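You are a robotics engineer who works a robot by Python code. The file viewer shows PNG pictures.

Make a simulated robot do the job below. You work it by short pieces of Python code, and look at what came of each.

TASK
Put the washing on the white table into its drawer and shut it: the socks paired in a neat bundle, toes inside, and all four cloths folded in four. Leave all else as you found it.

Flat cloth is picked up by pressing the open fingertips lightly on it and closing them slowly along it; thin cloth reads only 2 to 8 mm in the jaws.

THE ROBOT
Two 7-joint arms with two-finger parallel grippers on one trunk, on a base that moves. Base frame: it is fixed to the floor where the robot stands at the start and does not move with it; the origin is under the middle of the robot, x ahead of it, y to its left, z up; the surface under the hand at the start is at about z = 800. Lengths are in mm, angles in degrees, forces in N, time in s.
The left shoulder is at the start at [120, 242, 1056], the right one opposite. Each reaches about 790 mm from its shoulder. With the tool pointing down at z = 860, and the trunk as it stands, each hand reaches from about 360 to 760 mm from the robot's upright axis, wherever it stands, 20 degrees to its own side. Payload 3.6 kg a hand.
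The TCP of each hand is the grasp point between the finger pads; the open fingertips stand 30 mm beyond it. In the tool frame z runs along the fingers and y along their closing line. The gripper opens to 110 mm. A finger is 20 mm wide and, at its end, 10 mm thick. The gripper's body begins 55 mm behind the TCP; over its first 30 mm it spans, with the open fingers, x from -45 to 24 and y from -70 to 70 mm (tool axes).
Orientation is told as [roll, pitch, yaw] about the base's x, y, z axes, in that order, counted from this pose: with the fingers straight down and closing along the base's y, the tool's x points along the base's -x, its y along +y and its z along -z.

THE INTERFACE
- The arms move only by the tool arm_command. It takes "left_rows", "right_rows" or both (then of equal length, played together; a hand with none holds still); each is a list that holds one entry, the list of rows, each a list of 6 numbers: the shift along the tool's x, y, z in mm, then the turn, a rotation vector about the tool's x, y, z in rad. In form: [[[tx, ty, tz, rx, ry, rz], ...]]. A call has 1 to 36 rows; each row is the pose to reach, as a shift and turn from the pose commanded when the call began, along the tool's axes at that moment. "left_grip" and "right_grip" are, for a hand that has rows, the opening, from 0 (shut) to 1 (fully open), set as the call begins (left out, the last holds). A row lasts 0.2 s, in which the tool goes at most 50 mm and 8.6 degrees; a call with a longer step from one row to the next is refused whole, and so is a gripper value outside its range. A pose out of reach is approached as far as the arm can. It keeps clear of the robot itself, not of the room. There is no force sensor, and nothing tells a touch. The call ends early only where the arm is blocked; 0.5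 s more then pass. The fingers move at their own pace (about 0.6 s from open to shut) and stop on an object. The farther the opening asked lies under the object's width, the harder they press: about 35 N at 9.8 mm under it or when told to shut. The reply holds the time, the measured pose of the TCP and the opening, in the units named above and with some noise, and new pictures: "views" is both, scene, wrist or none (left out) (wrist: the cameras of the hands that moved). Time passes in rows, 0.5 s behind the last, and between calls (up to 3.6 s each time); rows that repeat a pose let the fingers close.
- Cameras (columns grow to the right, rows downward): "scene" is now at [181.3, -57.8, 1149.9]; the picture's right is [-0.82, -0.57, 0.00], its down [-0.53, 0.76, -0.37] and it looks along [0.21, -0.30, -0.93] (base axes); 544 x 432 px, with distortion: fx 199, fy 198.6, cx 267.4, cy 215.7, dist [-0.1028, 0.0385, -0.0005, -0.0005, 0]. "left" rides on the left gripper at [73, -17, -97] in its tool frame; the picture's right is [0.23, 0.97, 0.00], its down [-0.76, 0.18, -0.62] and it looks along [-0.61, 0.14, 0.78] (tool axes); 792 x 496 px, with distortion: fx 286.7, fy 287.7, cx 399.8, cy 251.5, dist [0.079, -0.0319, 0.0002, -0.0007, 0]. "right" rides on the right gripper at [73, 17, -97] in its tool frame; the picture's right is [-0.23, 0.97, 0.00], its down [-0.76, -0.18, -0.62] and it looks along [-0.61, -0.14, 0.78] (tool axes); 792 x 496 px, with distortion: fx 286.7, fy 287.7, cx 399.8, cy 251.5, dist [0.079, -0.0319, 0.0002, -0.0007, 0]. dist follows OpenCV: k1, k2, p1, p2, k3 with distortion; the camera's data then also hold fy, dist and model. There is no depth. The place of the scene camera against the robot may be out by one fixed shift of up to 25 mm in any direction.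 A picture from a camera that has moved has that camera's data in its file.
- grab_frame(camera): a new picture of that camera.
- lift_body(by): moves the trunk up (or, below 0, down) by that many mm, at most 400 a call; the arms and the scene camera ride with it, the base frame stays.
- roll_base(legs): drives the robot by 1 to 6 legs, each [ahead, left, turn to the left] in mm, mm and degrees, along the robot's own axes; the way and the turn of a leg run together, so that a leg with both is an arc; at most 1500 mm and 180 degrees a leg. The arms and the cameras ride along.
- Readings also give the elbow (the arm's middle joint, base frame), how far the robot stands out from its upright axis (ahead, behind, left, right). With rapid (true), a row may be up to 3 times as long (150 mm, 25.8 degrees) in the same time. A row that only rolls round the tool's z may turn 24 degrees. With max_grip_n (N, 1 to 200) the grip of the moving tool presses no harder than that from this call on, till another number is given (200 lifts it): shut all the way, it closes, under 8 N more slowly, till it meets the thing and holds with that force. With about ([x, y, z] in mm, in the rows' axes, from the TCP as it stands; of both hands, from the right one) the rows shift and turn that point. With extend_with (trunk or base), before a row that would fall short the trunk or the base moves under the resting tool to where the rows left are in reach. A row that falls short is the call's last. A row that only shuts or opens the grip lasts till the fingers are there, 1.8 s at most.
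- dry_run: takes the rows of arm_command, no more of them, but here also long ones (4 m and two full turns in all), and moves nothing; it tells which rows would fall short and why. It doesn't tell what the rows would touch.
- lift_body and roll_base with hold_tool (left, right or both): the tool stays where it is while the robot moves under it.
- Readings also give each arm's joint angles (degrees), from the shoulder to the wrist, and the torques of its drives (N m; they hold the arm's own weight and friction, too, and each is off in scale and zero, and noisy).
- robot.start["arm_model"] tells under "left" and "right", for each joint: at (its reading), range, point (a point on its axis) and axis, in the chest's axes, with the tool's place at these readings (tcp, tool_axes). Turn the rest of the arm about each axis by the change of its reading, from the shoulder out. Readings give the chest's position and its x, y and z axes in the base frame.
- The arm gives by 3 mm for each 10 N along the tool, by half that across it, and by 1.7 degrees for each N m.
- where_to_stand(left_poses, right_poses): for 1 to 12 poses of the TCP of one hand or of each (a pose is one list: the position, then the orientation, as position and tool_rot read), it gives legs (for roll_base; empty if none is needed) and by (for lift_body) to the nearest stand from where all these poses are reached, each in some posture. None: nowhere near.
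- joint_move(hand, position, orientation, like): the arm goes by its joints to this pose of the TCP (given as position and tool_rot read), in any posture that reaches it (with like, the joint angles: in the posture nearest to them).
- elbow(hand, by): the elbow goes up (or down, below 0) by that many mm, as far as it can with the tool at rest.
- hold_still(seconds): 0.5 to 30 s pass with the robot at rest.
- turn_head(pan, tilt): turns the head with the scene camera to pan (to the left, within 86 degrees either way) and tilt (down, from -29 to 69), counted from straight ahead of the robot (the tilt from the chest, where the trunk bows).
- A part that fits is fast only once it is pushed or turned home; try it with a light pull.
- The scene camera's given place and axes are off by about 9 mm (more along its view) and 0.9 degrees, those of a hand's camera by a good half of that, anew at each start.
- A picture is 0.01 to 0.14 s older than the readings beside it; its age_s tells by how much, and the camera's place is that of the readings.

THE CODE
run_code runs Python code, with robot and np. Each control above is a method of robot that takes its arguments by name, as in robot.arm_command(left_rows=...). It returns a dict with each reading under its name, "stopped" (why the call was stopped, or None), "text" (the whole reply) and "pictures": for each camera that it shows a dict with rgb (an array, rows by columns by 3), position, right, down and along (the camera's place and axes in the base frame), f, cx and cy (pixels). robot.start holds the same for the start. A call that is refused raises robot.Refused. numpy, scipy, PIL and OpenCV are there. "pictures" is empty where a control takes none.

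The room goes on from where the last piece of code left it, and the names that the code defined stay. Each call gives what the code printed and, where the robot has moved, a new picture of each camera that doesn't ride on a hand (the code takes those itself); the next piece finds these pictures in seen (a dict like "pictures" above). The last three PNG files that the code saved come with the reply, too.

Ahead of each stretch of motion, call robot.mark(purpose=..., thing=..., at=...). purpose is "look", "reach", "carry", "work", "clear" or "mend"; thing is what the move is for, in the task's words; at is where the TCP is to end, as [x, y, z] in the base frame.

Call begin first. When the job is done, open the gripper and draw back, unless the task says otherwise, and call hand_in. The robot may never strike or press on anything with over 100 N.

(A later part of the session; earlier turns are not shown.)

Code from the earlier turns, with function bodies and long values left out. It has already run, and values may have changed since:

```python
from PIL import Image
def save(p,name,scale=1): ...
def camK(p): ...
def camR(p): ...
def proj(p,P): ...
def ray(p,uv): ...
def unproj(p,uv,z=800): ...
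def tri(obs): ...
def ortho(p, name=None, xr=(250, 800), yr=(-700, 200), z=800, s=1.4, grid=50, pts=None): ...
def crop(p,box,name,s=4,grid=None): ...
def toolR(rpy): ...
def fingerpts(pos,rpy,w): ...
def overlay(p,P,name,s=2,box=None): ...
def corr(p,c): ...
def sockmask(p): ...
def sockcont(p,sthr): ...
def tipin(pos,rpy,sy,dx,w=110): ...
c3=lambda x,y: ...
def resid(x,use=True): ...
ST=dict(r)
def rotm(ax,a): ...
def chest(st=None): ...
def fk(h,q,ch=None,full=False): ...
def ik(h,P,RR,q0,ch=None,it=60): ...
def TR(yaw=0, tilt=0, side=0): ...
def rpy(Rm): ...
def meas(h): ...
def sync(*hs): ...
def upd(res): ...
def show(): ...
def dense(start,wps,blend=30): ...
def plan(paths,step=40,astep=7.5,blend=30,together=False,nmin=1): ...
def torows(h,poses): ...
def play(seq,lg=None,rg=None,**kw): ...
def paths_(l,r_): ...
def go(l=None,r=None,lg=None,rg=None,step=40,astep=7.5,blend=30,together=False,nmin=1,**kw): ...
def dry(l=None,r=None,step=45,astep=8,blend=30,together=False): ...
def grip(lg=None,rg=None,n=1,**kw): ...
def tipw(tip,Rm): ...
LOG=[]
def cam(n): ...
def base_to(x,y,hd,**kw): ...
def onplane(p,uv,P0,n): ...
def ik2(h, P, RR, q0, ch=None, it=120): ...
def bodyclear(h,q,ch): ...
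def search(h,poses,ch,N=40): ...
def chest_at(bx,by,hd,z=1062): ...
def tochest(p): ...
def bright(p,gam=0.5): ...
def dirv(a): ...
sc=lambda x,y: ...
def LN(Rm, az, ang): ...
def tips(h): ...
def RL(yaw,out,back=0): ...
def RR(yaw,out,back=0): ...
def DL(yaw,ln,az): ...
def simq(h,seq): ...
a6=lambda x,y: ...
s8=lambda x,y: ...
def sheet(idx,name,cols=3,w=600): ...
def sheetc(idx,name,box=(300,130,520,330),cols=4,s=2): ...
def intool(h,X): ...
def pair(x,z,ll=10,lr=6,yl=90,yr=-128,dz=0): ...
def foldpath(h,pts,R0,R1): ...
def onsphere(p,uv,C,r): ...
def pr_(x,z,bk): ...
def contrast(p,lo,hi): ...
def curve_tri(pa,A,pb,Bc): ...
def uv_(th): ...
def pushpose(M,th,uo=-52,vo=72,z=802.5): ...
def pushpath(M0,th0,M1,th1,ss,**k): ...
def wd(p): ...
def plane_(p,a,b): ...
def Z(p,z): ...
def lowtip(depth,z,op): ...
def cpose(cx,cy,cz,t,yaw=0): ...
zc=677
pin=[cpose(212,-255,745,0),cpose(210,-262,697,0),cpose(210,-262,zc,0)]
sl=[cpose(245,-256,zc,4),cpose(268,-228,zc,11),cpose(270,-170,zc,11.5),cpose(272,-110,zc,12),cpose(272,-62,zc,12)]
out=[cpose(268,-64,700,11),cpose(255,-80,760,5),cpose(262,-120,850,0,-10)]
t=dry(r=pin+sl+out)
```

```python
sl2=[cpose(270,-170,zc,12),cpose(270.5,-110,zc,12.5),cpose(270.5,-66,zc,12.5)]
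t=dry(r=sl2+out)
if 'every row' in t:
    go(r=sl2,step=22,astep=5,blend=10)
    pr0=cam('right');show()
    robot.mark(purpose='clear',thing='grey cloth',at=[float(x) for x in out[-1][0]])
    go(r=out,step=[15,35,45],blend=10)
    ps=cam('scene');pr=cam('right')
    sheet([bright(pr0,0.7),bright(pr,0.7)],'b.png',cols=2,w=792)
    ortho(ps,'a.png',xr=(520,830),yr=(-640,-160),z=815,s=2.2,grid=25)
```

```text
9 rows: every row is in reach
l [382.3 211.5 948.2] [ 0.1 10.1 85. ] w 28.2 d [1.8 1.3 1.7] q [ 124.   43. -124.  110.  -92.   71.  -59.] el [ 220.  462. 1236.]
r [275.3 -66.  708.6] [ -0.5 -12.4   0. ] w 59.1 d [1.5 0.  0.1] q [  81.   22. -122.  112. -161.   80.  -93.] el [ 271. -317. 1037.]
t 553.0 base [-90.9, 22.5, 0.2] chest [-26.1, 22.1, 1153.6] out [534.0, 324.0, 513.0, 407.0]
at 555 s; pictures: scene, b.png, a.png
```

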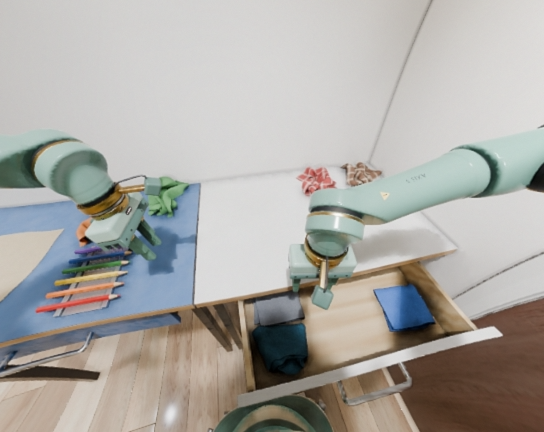

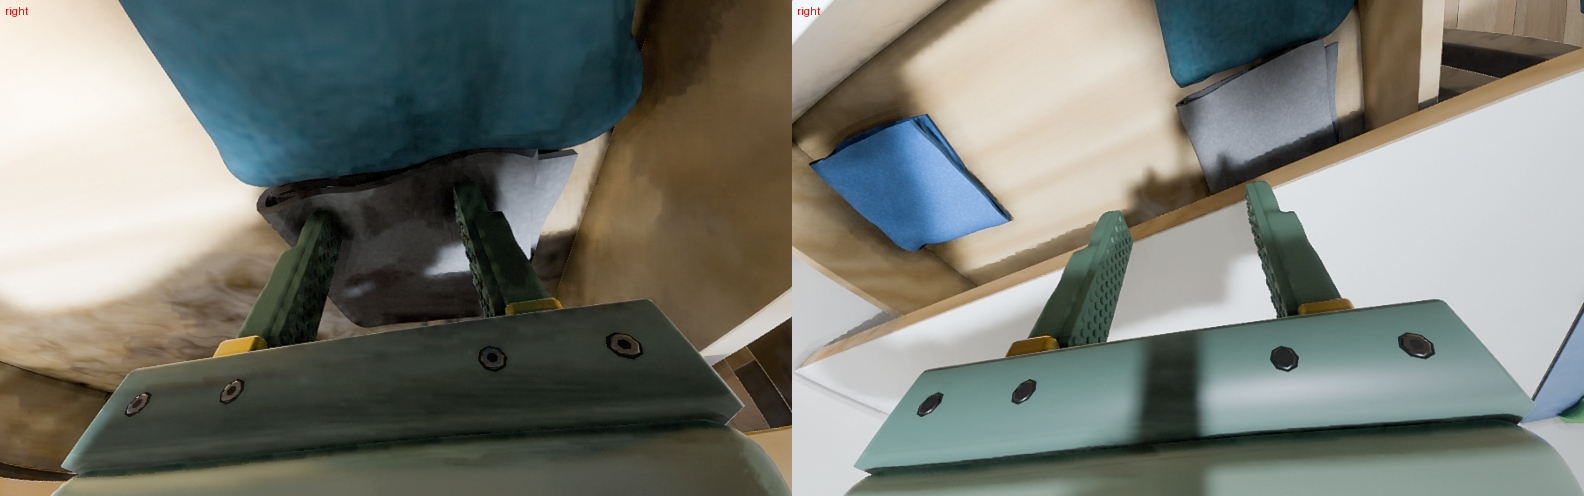

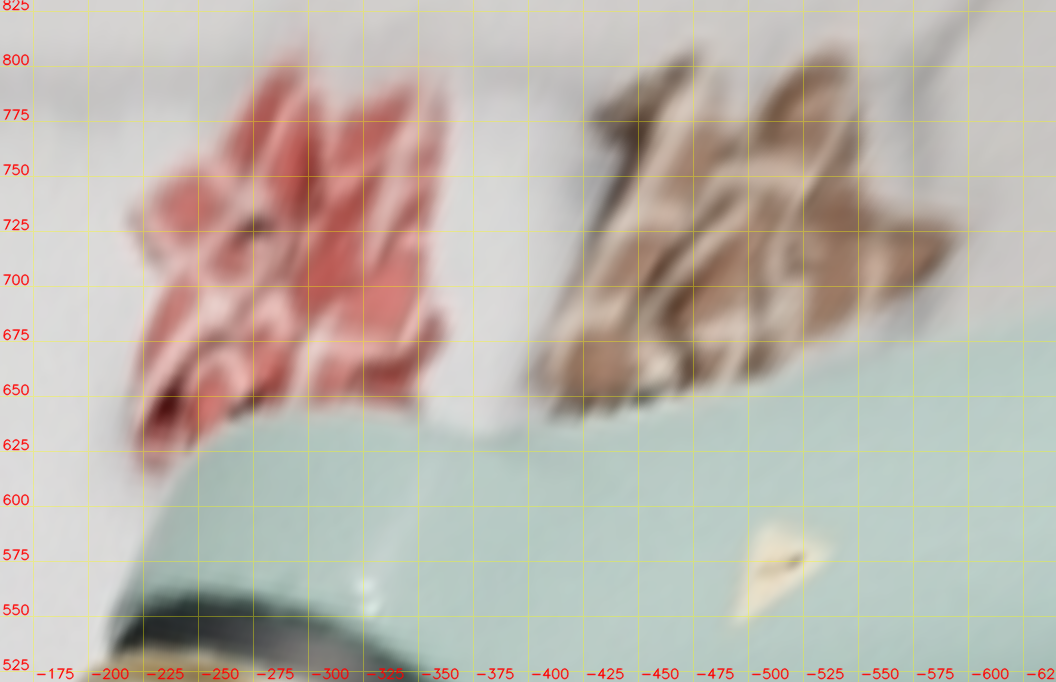

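```python
def vis(p,X):
    uv=proj(p,np.array([X],float))[0];d=np.array(X)-np.array(p['position'])
    return uv if (d@np.array(p['along'])>0.3*np.linalg.norm(d) and 20<uv[0]<772 and 20<uv[1]<300) else None
c=[]
for i,p in enumerate(LOG):
    if p['name']!='scene':
        uv=vis(p,(690,-300,820))
        if uv is not None: c.append((round(float(np.linalg.norm(np.array(p['position'])-[690,-300,820]))),i,p['name'],p['t'],uv.round(),np.round(p['position'])))
c.sort(key=lambda a:a[0])
for a in c[:25]:print(a)
```

```text
(415, 82, 'right', 237.8, array([728., 246.]), array([ 350., -380., 1043.]))
(474, 184, 'right', 374.3, array([736., 249.]), array([ 374., -220., 1164.]))
(523, 226, 'left', 423.0, array([291.,  60.]), array([ 403.,   49., 1083.]))
(532, 193, 'right', 387.1, array([728., 243.]), array([ 355.,  -91., 1177.]))
(535, 218, 'right', 415.7, array([532., 281.]), array([ 406.,  -13., 1172.]))
(535, 221, 'right', 415.7, array([532., 281.]), array([ 406.,  -13., 1172.]))
(535, 224, 'right', 420.0, array([532., 281.]), array([ 406.,  -13., 1172.]))
(535, 227, 'right', 423.0, array([532., 281.]), array([ 406.,  -13., 1172.]))
(536, 103, 'left', 265.2, array([333.,  61.]), array([ 401.,   63., 1088.]))
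(536, 105, 'left', 268.4, array([333.,  62.]), array([ 400.,   63., 1087.]))
(537, 101, 'left', 265.2, array([334.,  60.]), array([ 400.,   64., 1088.]))
(539, 64, 'right', 197.4, array([741., 288.]), array([ 354., -110., 1196.]))
(543, 155, 'right', 334.4, array([710., 212.]), array([ 355.,  -69., 1180.]))
(545, 290, 'right', 470.4, array([708., 231.]), array([ 356.,  -86., 1194.]))
(555, 182, 'left', 366.9, array([269.,  44.]), array([ 356.,   54., 1087.]))
(583, 223, 'left', 420.0, array([304.,  55.]), array([ 385.,  104., 1108.]))
(590, 177, 'right', 360.2, array([498., 257.]), array([ 402.,  -16., 1249.]))
(627, 49, 'right', 157.8, array([413., 265.]), array([ 449.,   38., 1290.]))
(627, 180, 'left', 365.4, array([300.,  38.]), array([ 323.,  116., 1111.]))
(655, 100, 'left', 262.1, array([337.,  36.]), array([ 314.,  149., 1113.]))
at 555 s; pictures: none, as the robot has not moved
```

```python
ims=[]
for i in (82,290,218,226):
    p=LOG[i];uv=proj(p,np.array([[690,-300,820.]]))[0]
    w=100 if i in(82,290) else 75
    box=(int(uv[0]-w),int(uv[1]-w*0.8),int(uv[0]+w),int(uv[1]+w*0.8))
    crop(p,box,'t.png',s=800/(2*w),grid=20);ims.append(Image.open('t.png').copy())
S=Image.new('RGB',(1600,1280))
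for k,i in enumerate(ims):S.paste(i,((k%2)*800,(k//2)*640))
S.save('a.png')
import os;os.remove('t.png')
```

```text
at 555 s; pictures: a.png
```

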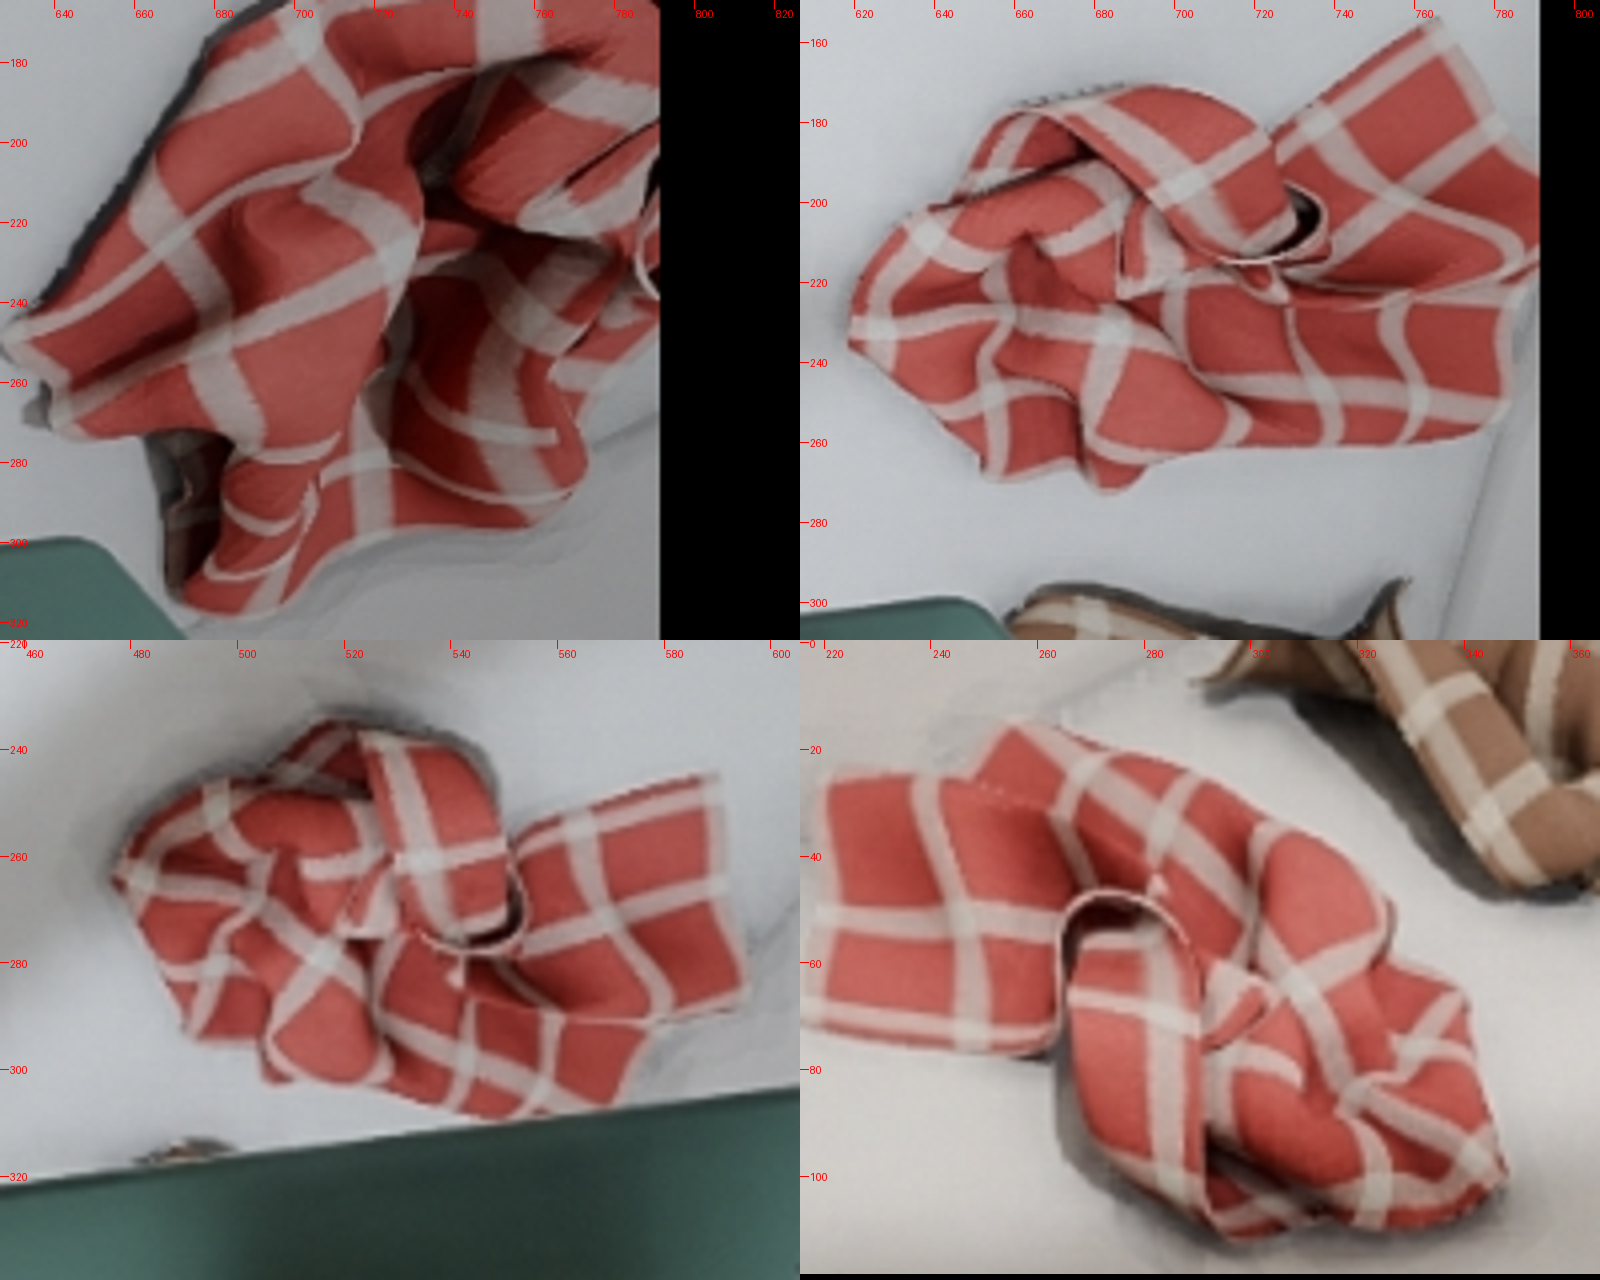

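```python
print('flat',tri([(LOG[290],(766,153)),(LOG[218],(590,244))]))
print('flag',tri([(LOG[290],(686,223)),(LOG[218],(518,275)),(LOG[226],(291,78))]))
print('loop top',tri([(LOG[290],(722,215)),(LOG[218],(543,278)),(LOG[226],(273,47))]))
print('near tip',tri([(LOG[290],(619,236)),(LOG[218],(476,264)),(LOG[226],(348,100)),(LOG[82],(629,249))]))
for yw in (-180,-135,-90):
    Rh=LN(TR(yw),180,35)
    print(yw,end=' ');t=dry(r=[tipw((420,-200,930),LN(TR((yw-10)/2),-140,15)),tipw((615,-290,915),Rh),tipw((680,-290,830),Rh)])
```

```text
flat (array([ 739.4, -214.7,  816.7]), [0.3681518705675127, 0.3681518705674071])
flag (array([ 680.9, -297.9,  800.2]), [3.145758966552477, 11.041139085112201, 8.65542271721987])
loop top (array([ 683.5, -268.3,  846.4]), [3.905923223028608, 2.0454429210218854, 5.519717873704862])
near tip (array([ 626. , -335.5,  777.3]), [24.058317808809218, 18.472232849569682, 8.389321889098767, 41.915948046437464])
-180 25 rows: every row is in reach
-135 20 rows: every row is in reach
-90 15 rows: every row is in reach
at 555 s; pictures: scene
```

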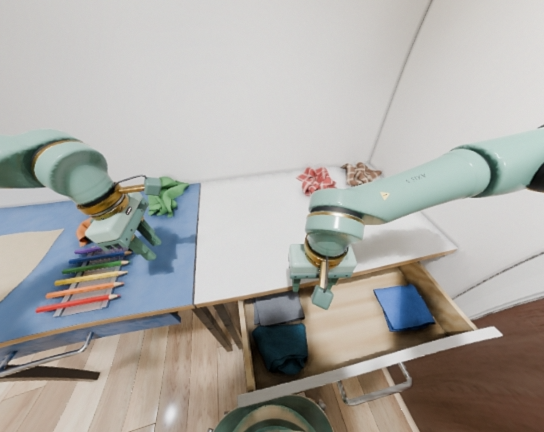

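```python
Rh=LN(TR(-180),180,35)
robot.mark(purpose='reach',thing='red checked cloth',at=[660.,-280.,860.])
go(r=[tipw((400,-190,925),LN(TR(-85),-130,14)),tipw((615,-285,920),Rh)],step=45,astep=8.3,blend=60,rg=45,max_grip_n=100)
show()
ps=cam('scene');pr=cam('right')
save(pr,'r.png',1.6)
```

```text
l [382.7 211.5 947.9] [ 0.2 10.1 85. ] w 28.2 d [2.2 1.3 1.4] q [ 124.   43. -124.  110.  -92.   71.  -59.] el [ 222.  464. 1234.]
r [ 597.1 -285.5  944.2] [ -0.1  35.2 179.8] w 45.5 d [-0.7 -0.5 -0.4] q [  86.   45.  -76.   80. -142.   74.   18.] el [ 233. -419. 1099.]
t 559.6 base [-90.9, 22.5, 0.2] chest [-25.7, 22.1, 1153.6] out [711.0, 324.0, 513.0, 515.0]
at 560 s; pictures: scene, r.png
```

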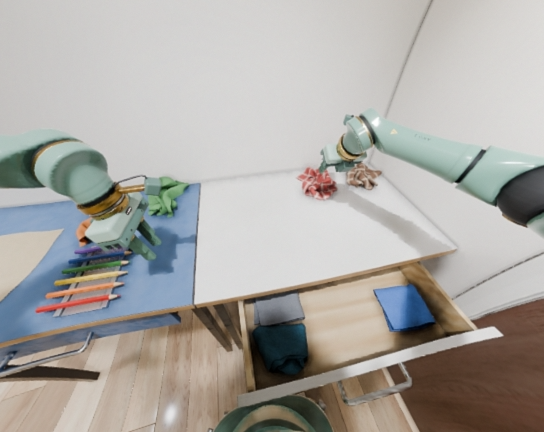

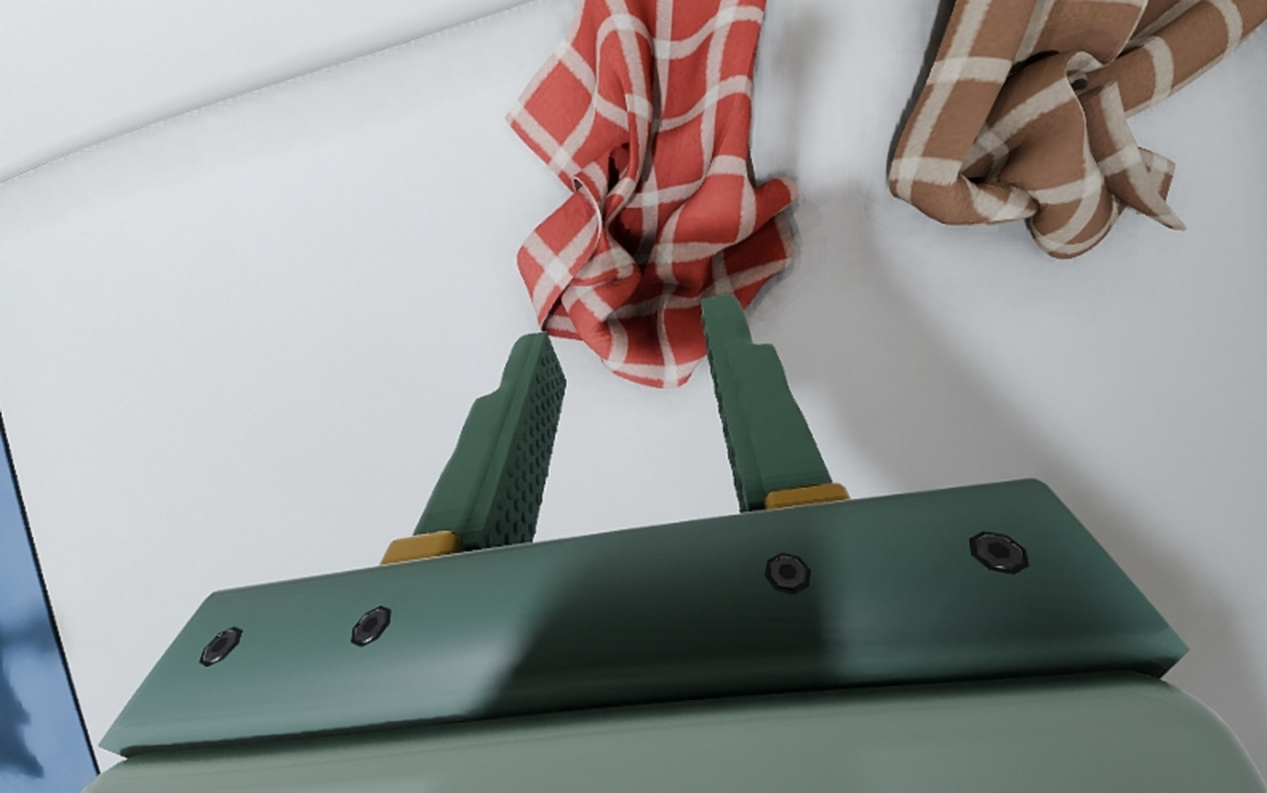

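```python
crop(pr,(305,0,515,255),'a.png',s=4.6,grid=10)
crop(pr,(545,0,792,175),'b.png',s=4.6,grid=10)
print('flat',tri([(LOG[290],(766,153)),(LOG[218],(590,244)),(pr,(316,75))]))
print('near tip',tri([(LOG[290],(619,236)),(LOG[218],(476,264)),(pr,(422,242))]))
```

```text
flat (array([ 759.1, -223.5,  797.7]), [2.106295441682656, 2.8139973425044578, 1.670869935817224])
near tip (array([ 595.1, -292.2,  808.3]), [0.12155496280404898, 2.8306734347786455, 2.7873052176805837])
at 560 s; pictures: a.png, b.png
```

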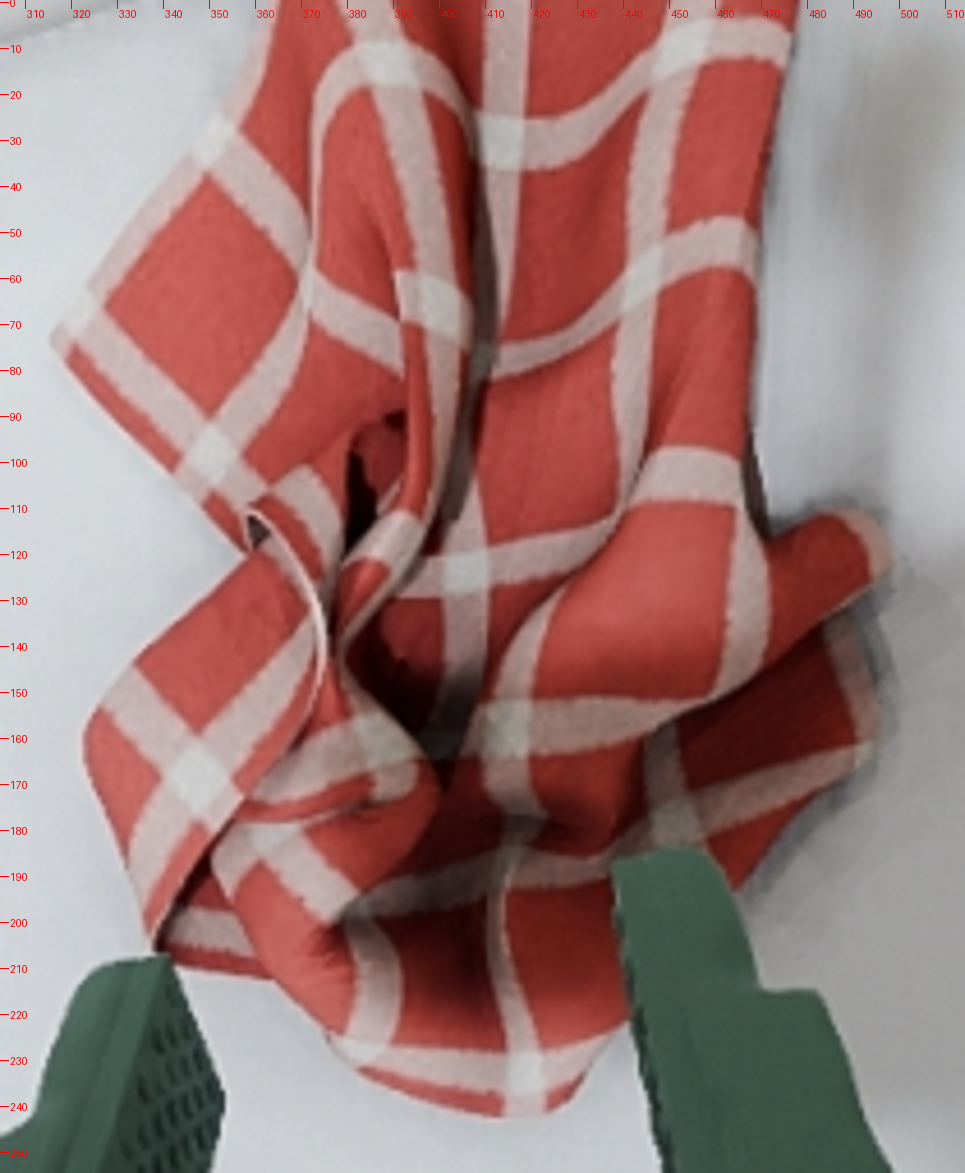

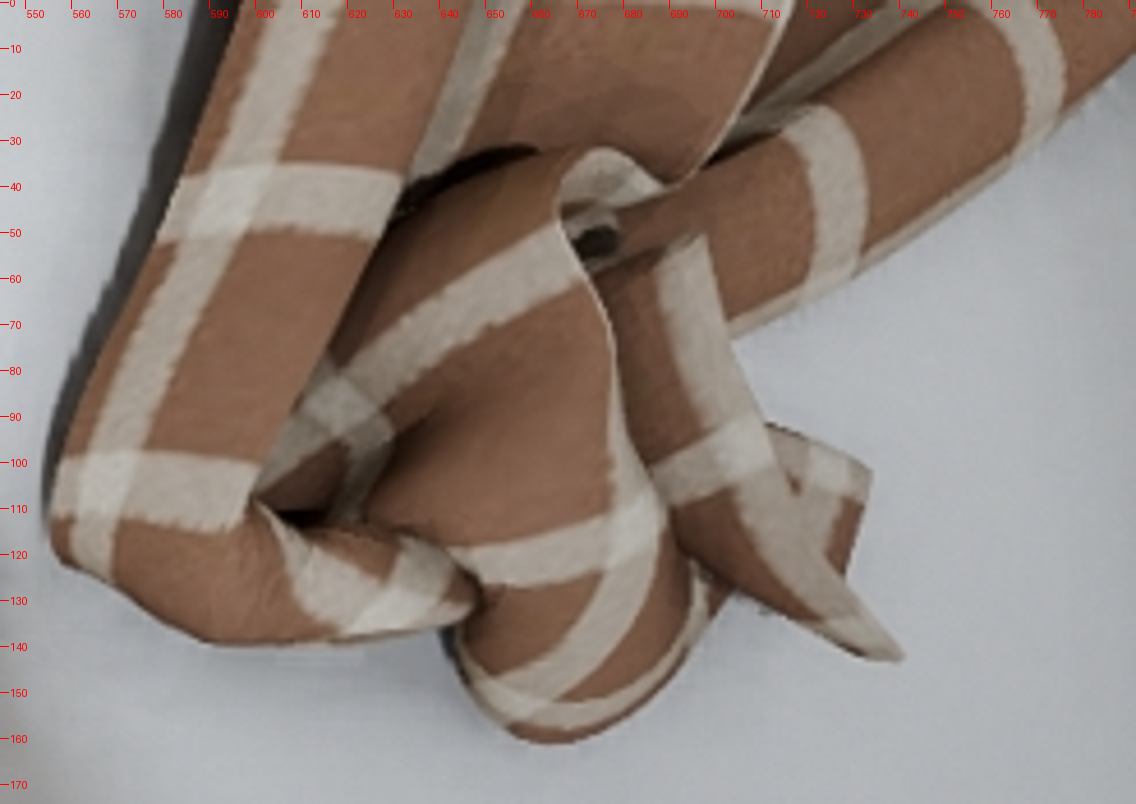

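```python
ims=[]
for i,c in ((290,(722,218)),(218,(541,280)),(226,(282,48)),(82,(775,225))):
    p=LOG[i];w=36 if i in (290,82) else 26
    box=(int(c[0]-w),int(c[1]-w*0.8),int(c[0]+w),int(c[1]+w*0.8))
    crop(p,box,'a.png',s=640/(2*w),grid=10);ims.append(Image.open('a.png').copy())
    v=ray(pr,(390.5,58.5))[0];o=np.array(pr['position'])
    print(i,[(z,proj(p,(o+v*(z-o[2])/v[2])[None])[0].round(1)) for z in (810,825,840,855)])
print([(o+v*(z-o[2])/v[2]).round() for z in (810,825,840,855)])
S=Image.new('RGB',(1280,1030))
for k,i in enumerate(ims):S.paste(i,((k%2)*640,(k//2)*515))
S.save('a.png')
```

```text
290 [(810, array([754.6, 213. ])), (825, array([758.8, 218.8])), (840, array([763.2, 225.1])), (855, array([767.9, 231.7]))]
218 [(810, array([565.8, 278.9])), (825, array([564.7, 284.7])), (840, array([563.5, 290.9])), (855, array([562.3, 297.4]))]
226 [(810, array([251.7,  48.8])), (825, array([255.1,  39.9])), (840, array([258.8,  30.3])), (855, array([262.6,  20.2]))]
82 [(810, array([745.2, 267. ])), (825, array([755.3, 273. ])), (840, array([766.4, 279.7])), (855, array([778.4, 287. ]))]
[array([ 750., -292.,  810.]), array([ 742., -293.,  825.]), array([ 733., -294.,  840.]), array([ 724., -295.,  855.])]
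at 560 s; pictures: a.png
```

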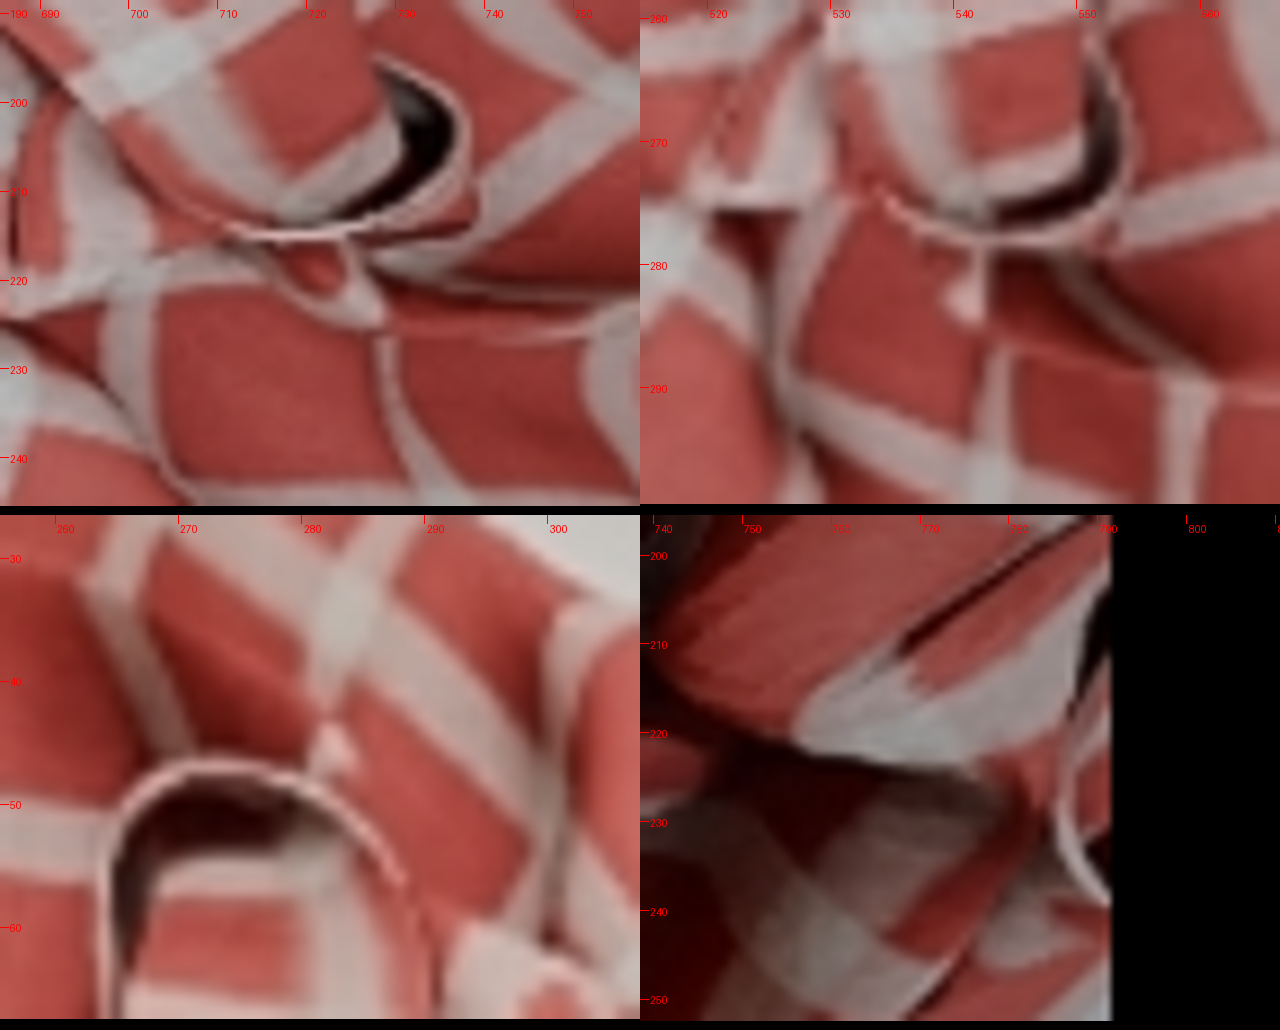

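```python
A=[(358,112),(364,115),(371,127),(374,140),(372,153),(366,163),(358,172),(348,186),(339,203)]
for X,e,b in curve_tri(pr,A,LOG[226],[(263,70),(264,58),(266,50),(272,47),(279,48),(285,53),(290,62),(291,80),(292,100),(298,112)]): print(X.round(),round(e,1),b.round())
print()
for X,e,b in curve_tri(pr,A,LOG[218],[(551,258),(553,268),(551,275),(545,278),(538,277),(533,272),(529,260),(525,245),(522,236)]): print(X.round(),round(e,1),b.round())
print('ridge',tri([(pr,(392,116)),(LOG[218],(541,283)),(LOG[226],(283,45))]))
print('lobe',tri([(pr,(385,165)),(LOG[218],(523,274)),(LOG[226],(298,64))]))
```

```text
[ 700. -264.  842.] 1.7 [266.  50.]
[ 705. -265.  829.] 0.0 [264.  58.]
[ 687. -271.  847.] 0.0 [276.  48.]
[ 678. -272.  846.] 0.0 [283.  51.]
[ 670. -268.  845.] 0.0 [287.  56.]
[ 663. -263.  847.] 0.0 [288.  59.]
[ 657. -256.  851.] 0.1 [289.  61.]
[ 649. -247.  851.] 0.0 [290.  66.]
[ 640. -234.  841.] 0.0 [291.  83.]

[ 705. -262.  828.] 2.8 [553. 268.]
[ 706. -264.  824.] 0.6 [553. 268.]
[ 689. -271.  843.] 0.0 [546. 278.]
[ 679. -271.  844.] 0.1 [540. 277.]
[ 670. -268.  843.] 0.1 [536. 275.]
[ 663. -263.  846.] 0.1 [534. 273.]
[ 657. -257.  852.] 0.1 [533. 272.]
[ 649. -247.  851.] 0.0 [531. 265.]
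[ 641. -233.  836.] 0.0 [526. 251.]
ridge (array([ 691.9, -287.7,  840.6]), [1.6562967296765683, 2.5221233763078876, 1.9552804029717021])
lobe (array([ 659.4, -276. ,  837. ]), [2.12688105351362, 2.7013112121053933, 0.7252702307668479])
at 560 s; pictures: none, as the robot has not moved
```

```python
Rg=LN(TR(-180),180,32)
T=np.array([688,-258,826.])
pth=[tipw(T-55*Rg[:,2],Rg),tipw(T,Rg)]
t=dry(r=pth)
if 'every row' in t:
    robot.mark(purpose='reach',thing='red checked cloth',at=[float(x) for x in pth[-1][0]])
    go(r=pth,step=[35,20],blend=12,rg=38,max_grip_n=100)
    pr0=cam('right')
    grip(rg=0,max_grip_n=25)
    show()
    pr=cam('right')
    sheetc([pr0,pr],'a.png',box=(250,40,550,340),cols=2,s=3)
```

```text
4 rows: every row is in reach
l [382.7 211.6 947.9] [ 0.2 10.1 85.1] w 28.2 d [2.2 1.4 1.4] q [ 124.   43. -124.  110.  -92.   71.  -59.] el [ 218.  465. 1235.]
r [ 671.5 -258.6  851.6] [   0.3   32.3 -179.8] w 3.0 d [-0.6 -0.6  0.2] q [  82.   19.  -74.   33. -133.   59.    1.] el [ 287. -296. 1065.]
t 563.3 base [-90.9, 22.5, 0.2] chest [-25.7, 22.1, 1153.6] out [784.0, 324.0, 513.0, 385.0]
at 563 s; pictures: scene, a.png
```

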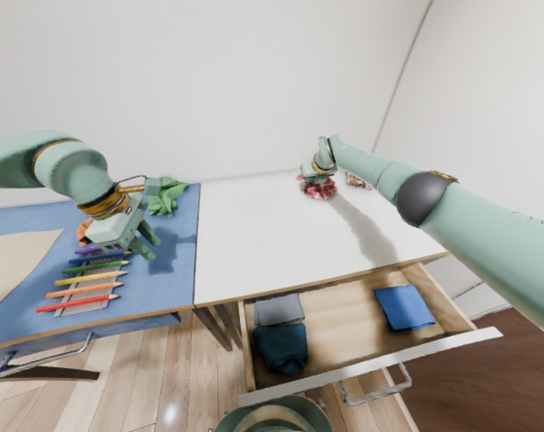

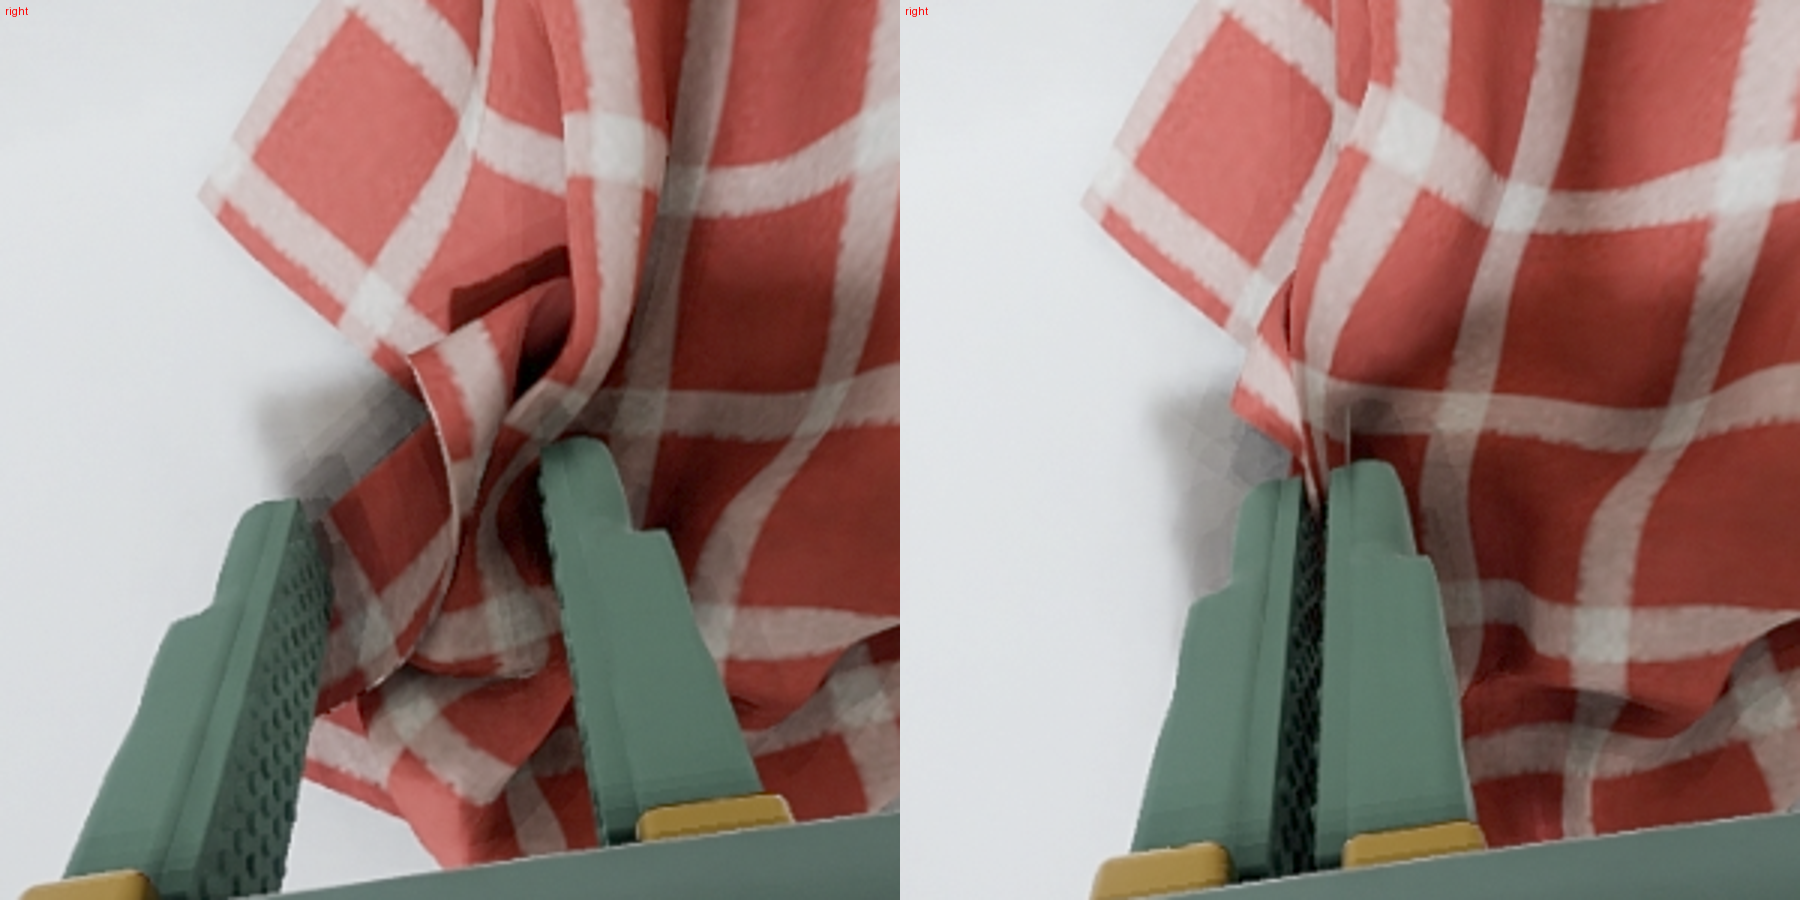

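```python
r2=[tipw((660,-252,910),LN(TR(-172),180,28)),tipw((540,-190,1060),LN(TR(-130),180,10)),tipw((425,-95,1125),TR(-95))]
l2=[tipw((380,180,960),DL(95,25,95)),tipw((378,120,1030),DL(105,50,105)),tipw((372,70,1075),DL(112,68,112))]
t=dry(l=l2,r=r2,together=True)
if 'every row' in t:
    robot.mark(purpose='carry',thing='red checked cloth',at=[float(x) for x in r2[-1][0]])
    go(l=l2,r=r2,together=True,step=[28,36,26],astep=7,blend=40,lg=36,max_grip_n=25)
    show()
    ps=cam('scene');pr=cam('right');pl=cam('left')
    save(pr,'r.png');save(pl,'l.png');crop(ps,(190,110,380,290),'a.png',s=5,grid=10)
```

```text
14 rows: every row is in reach
l [ 365.8   97.5 1086.5] [  1.4  67.9 113.1] w 36.0 d [4.2 1.7 0.3] q [ 116.   58. -108.  130.  -93.   16.   -0.] el [ 169.  519. 1196.]
r [ 424.8  -93.3 1153.5] [  0.2  -0.2 -95.1] w 3.0 d [-0.2  1.7 -1.5] q [ 126.   25.  -94.   83. -111.  125.  -69.] el [ 262. -322. 1283.]
t 567.2 base [-90.9, 22.5, 0.2] chest [-26.9, 22.2, 1157.2] out [573.0, 324.0, 561.0, 414.0]
at 567 s; pictures: scene, r.png, l.png, a.png
```

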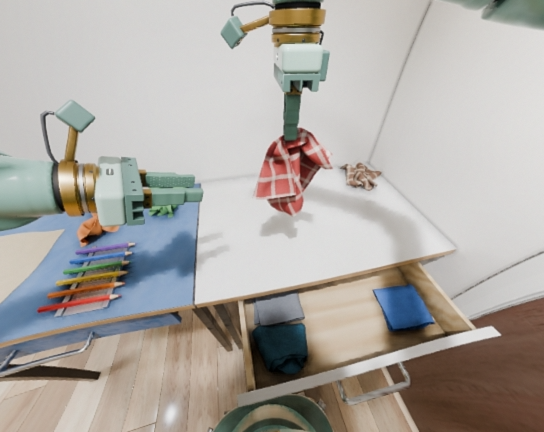

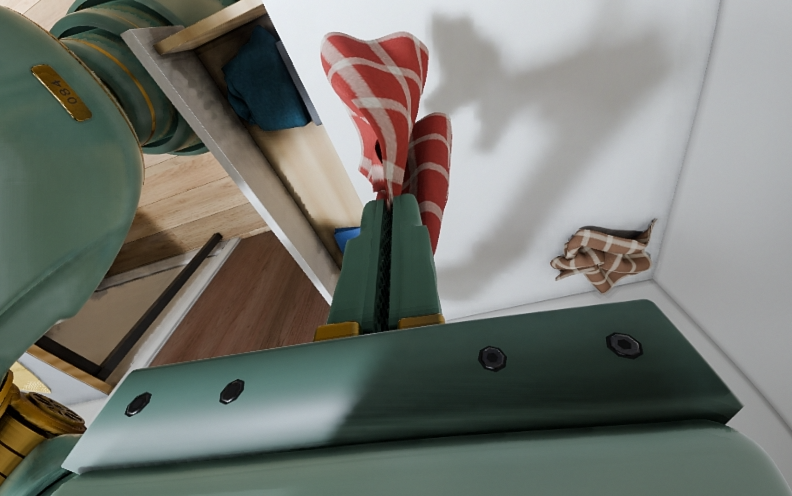

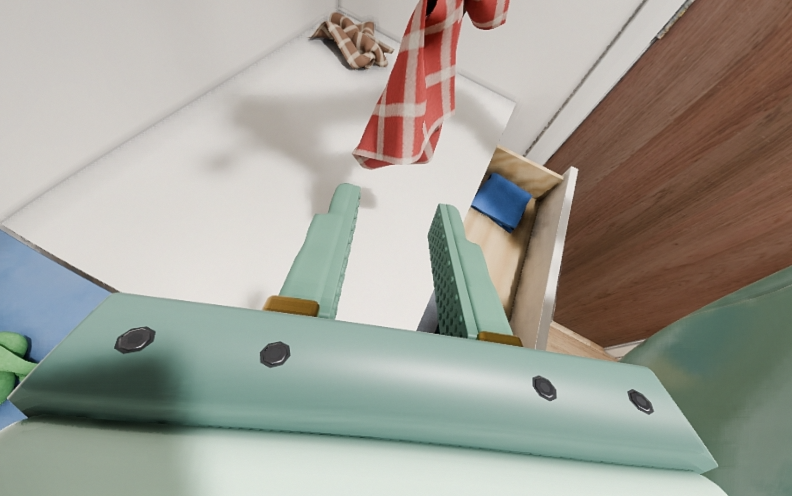

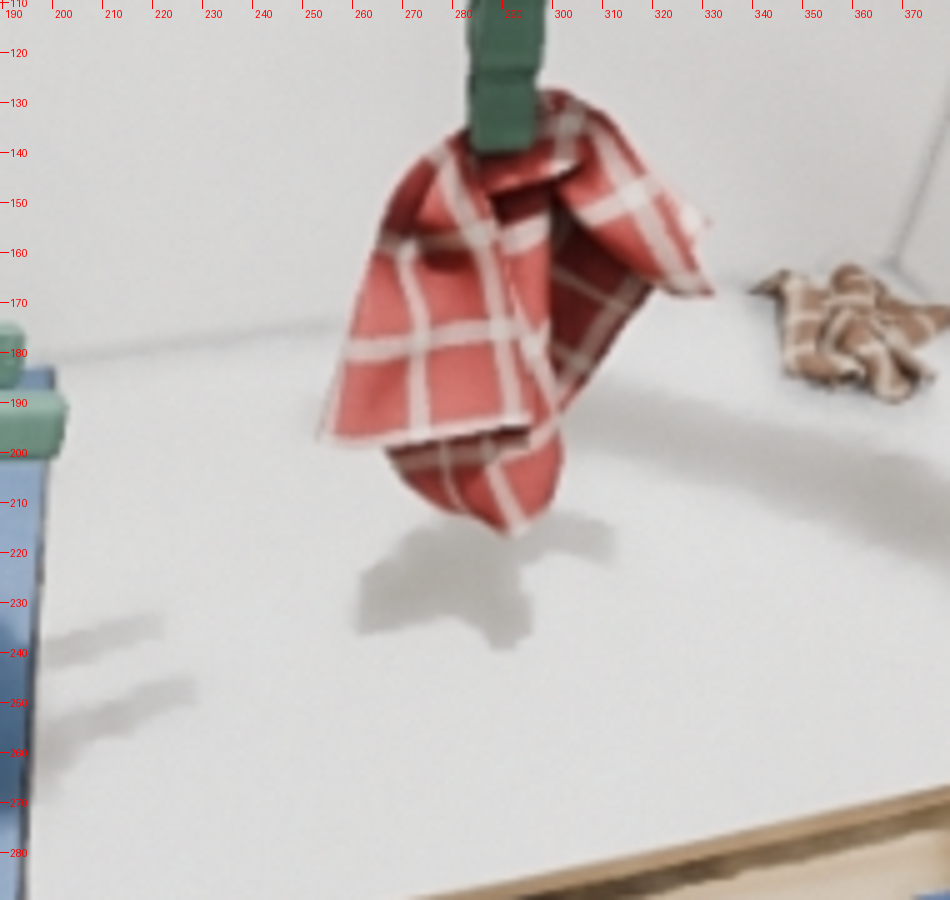

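```python
upd(robot.hold_still(seconds=2.0))
ps=cam('scene');pr=cam('right');pl=cam('left')
crop(ps,(235,115,355,235),'a.png',s=8,grid=10)
crop(pr,(290,10,480,270),'b.png',s=3.8,grid=20)
crop(pl,(330,0,530,200),'c.png',s=4.5,grid=20)
```

```text
at 572 s; pictures: scene, a.png, b.png, c.png
```

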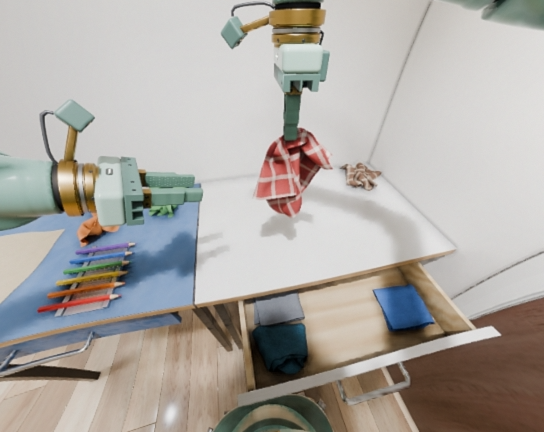

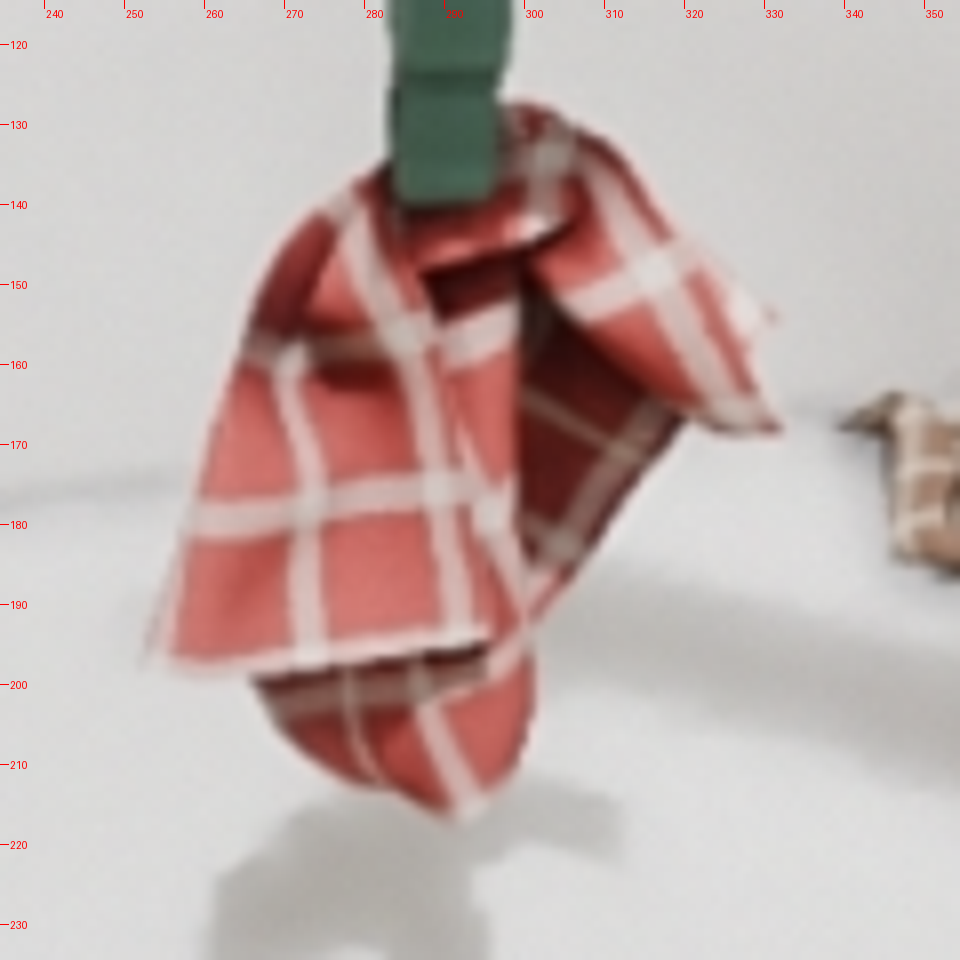

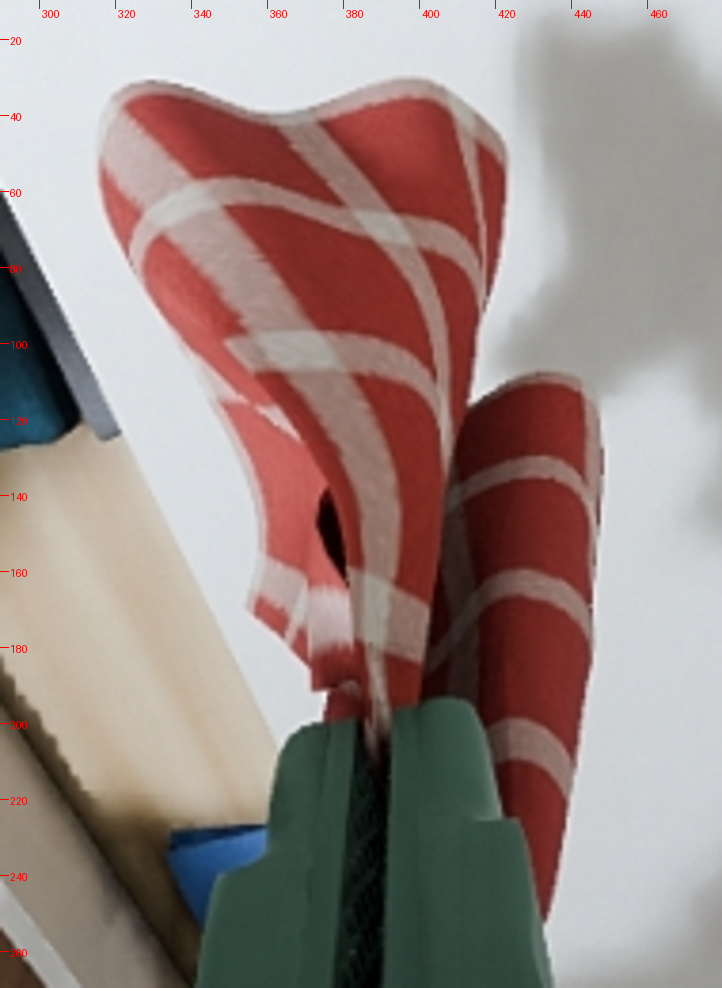

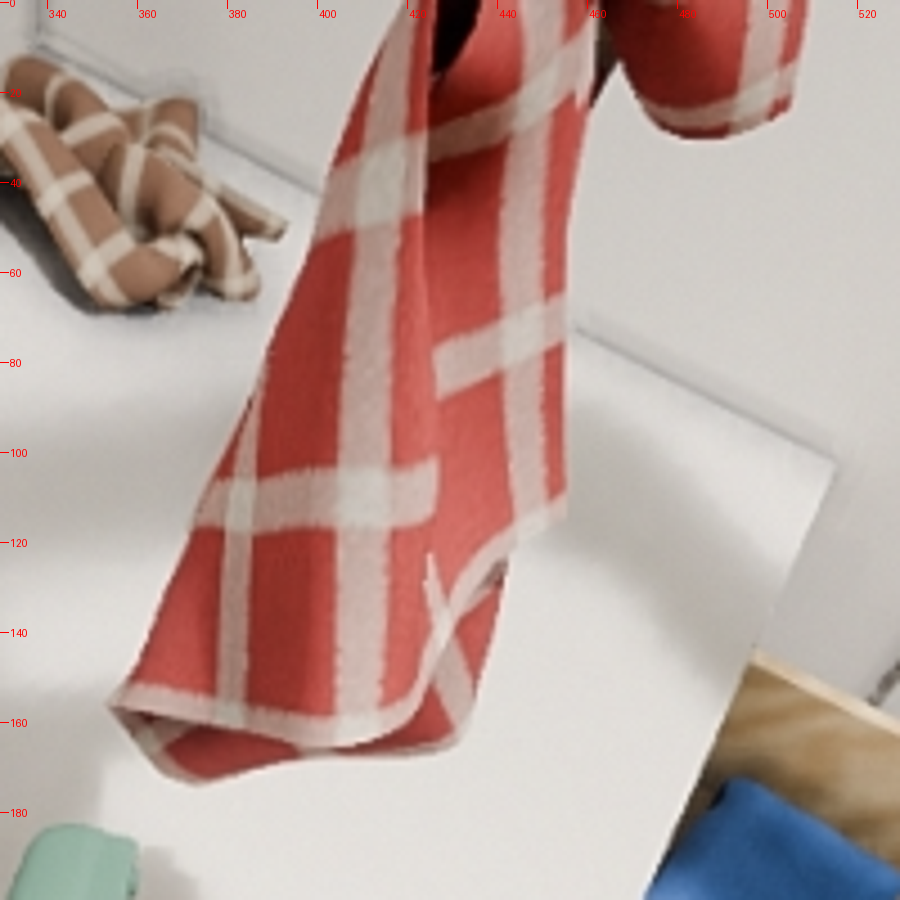

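```python
Tt=tips('right')
A,e=tri([(ps,(295.5,194)),(pr,(355,170)),(pl,(455,114))]);print('A',A,A-Tt,e)
Bc,e=tri([(ps,(332,168)),(pl,(506,22))]);print('B',Bc,Bc-Tt,e)
for X,e,b in curve_tri(pl,[(500,26),(490,29),(480,30),(472,25),(468,15)],ps,[(332,168),(326,168.5),(320,166),(312,160),(303,151)]): print('lower',(X-Tt).round(),round(e,1),b.round())
for X,e,b in curve_tri(pl,[(507,12),(509,2)],ps,[(332,168),(327,158),(320,146),(312,135)]): print('upper',(X-Tt).round(),round(e,1),b.round())
print('low',tri([(ps,(291,217)),(pl,(431,164))]))
```

```text
A [ 389.6 -103.6 1023.1] [ -35.4   -8.6 -101.9] [1.2350651052029713, 1.0024507257966984, 1.5996898720354844]
B [ 388.4 -168.8 1076.4] [-36.6 -73.8 -48.6] [1.5343513086834826, 1.5343513086836376]
lower [-35. -46. -42.] 0.0 [318. 165.]
lower [-25. -78. -58.] 0.0 [331. 168.]
lower [-16. -83. -64.] 0.0 [331. 168.]
lower [-13. -52. -52.] 0.0 [316. 163.]
lower [ -9. -40. -43.] 0.1 [310. 158.]
upper [-34. -67. -39.] 0.1 [329. 162.]
upper [-32. -62. -31.] 0.1 [327. 158.]
low (array([ 391.1, -101.2,  959.3]), [2.6368087463832435, 2.6368087463831604])
at 572 s; pictures: none, as the robot has not moved
```

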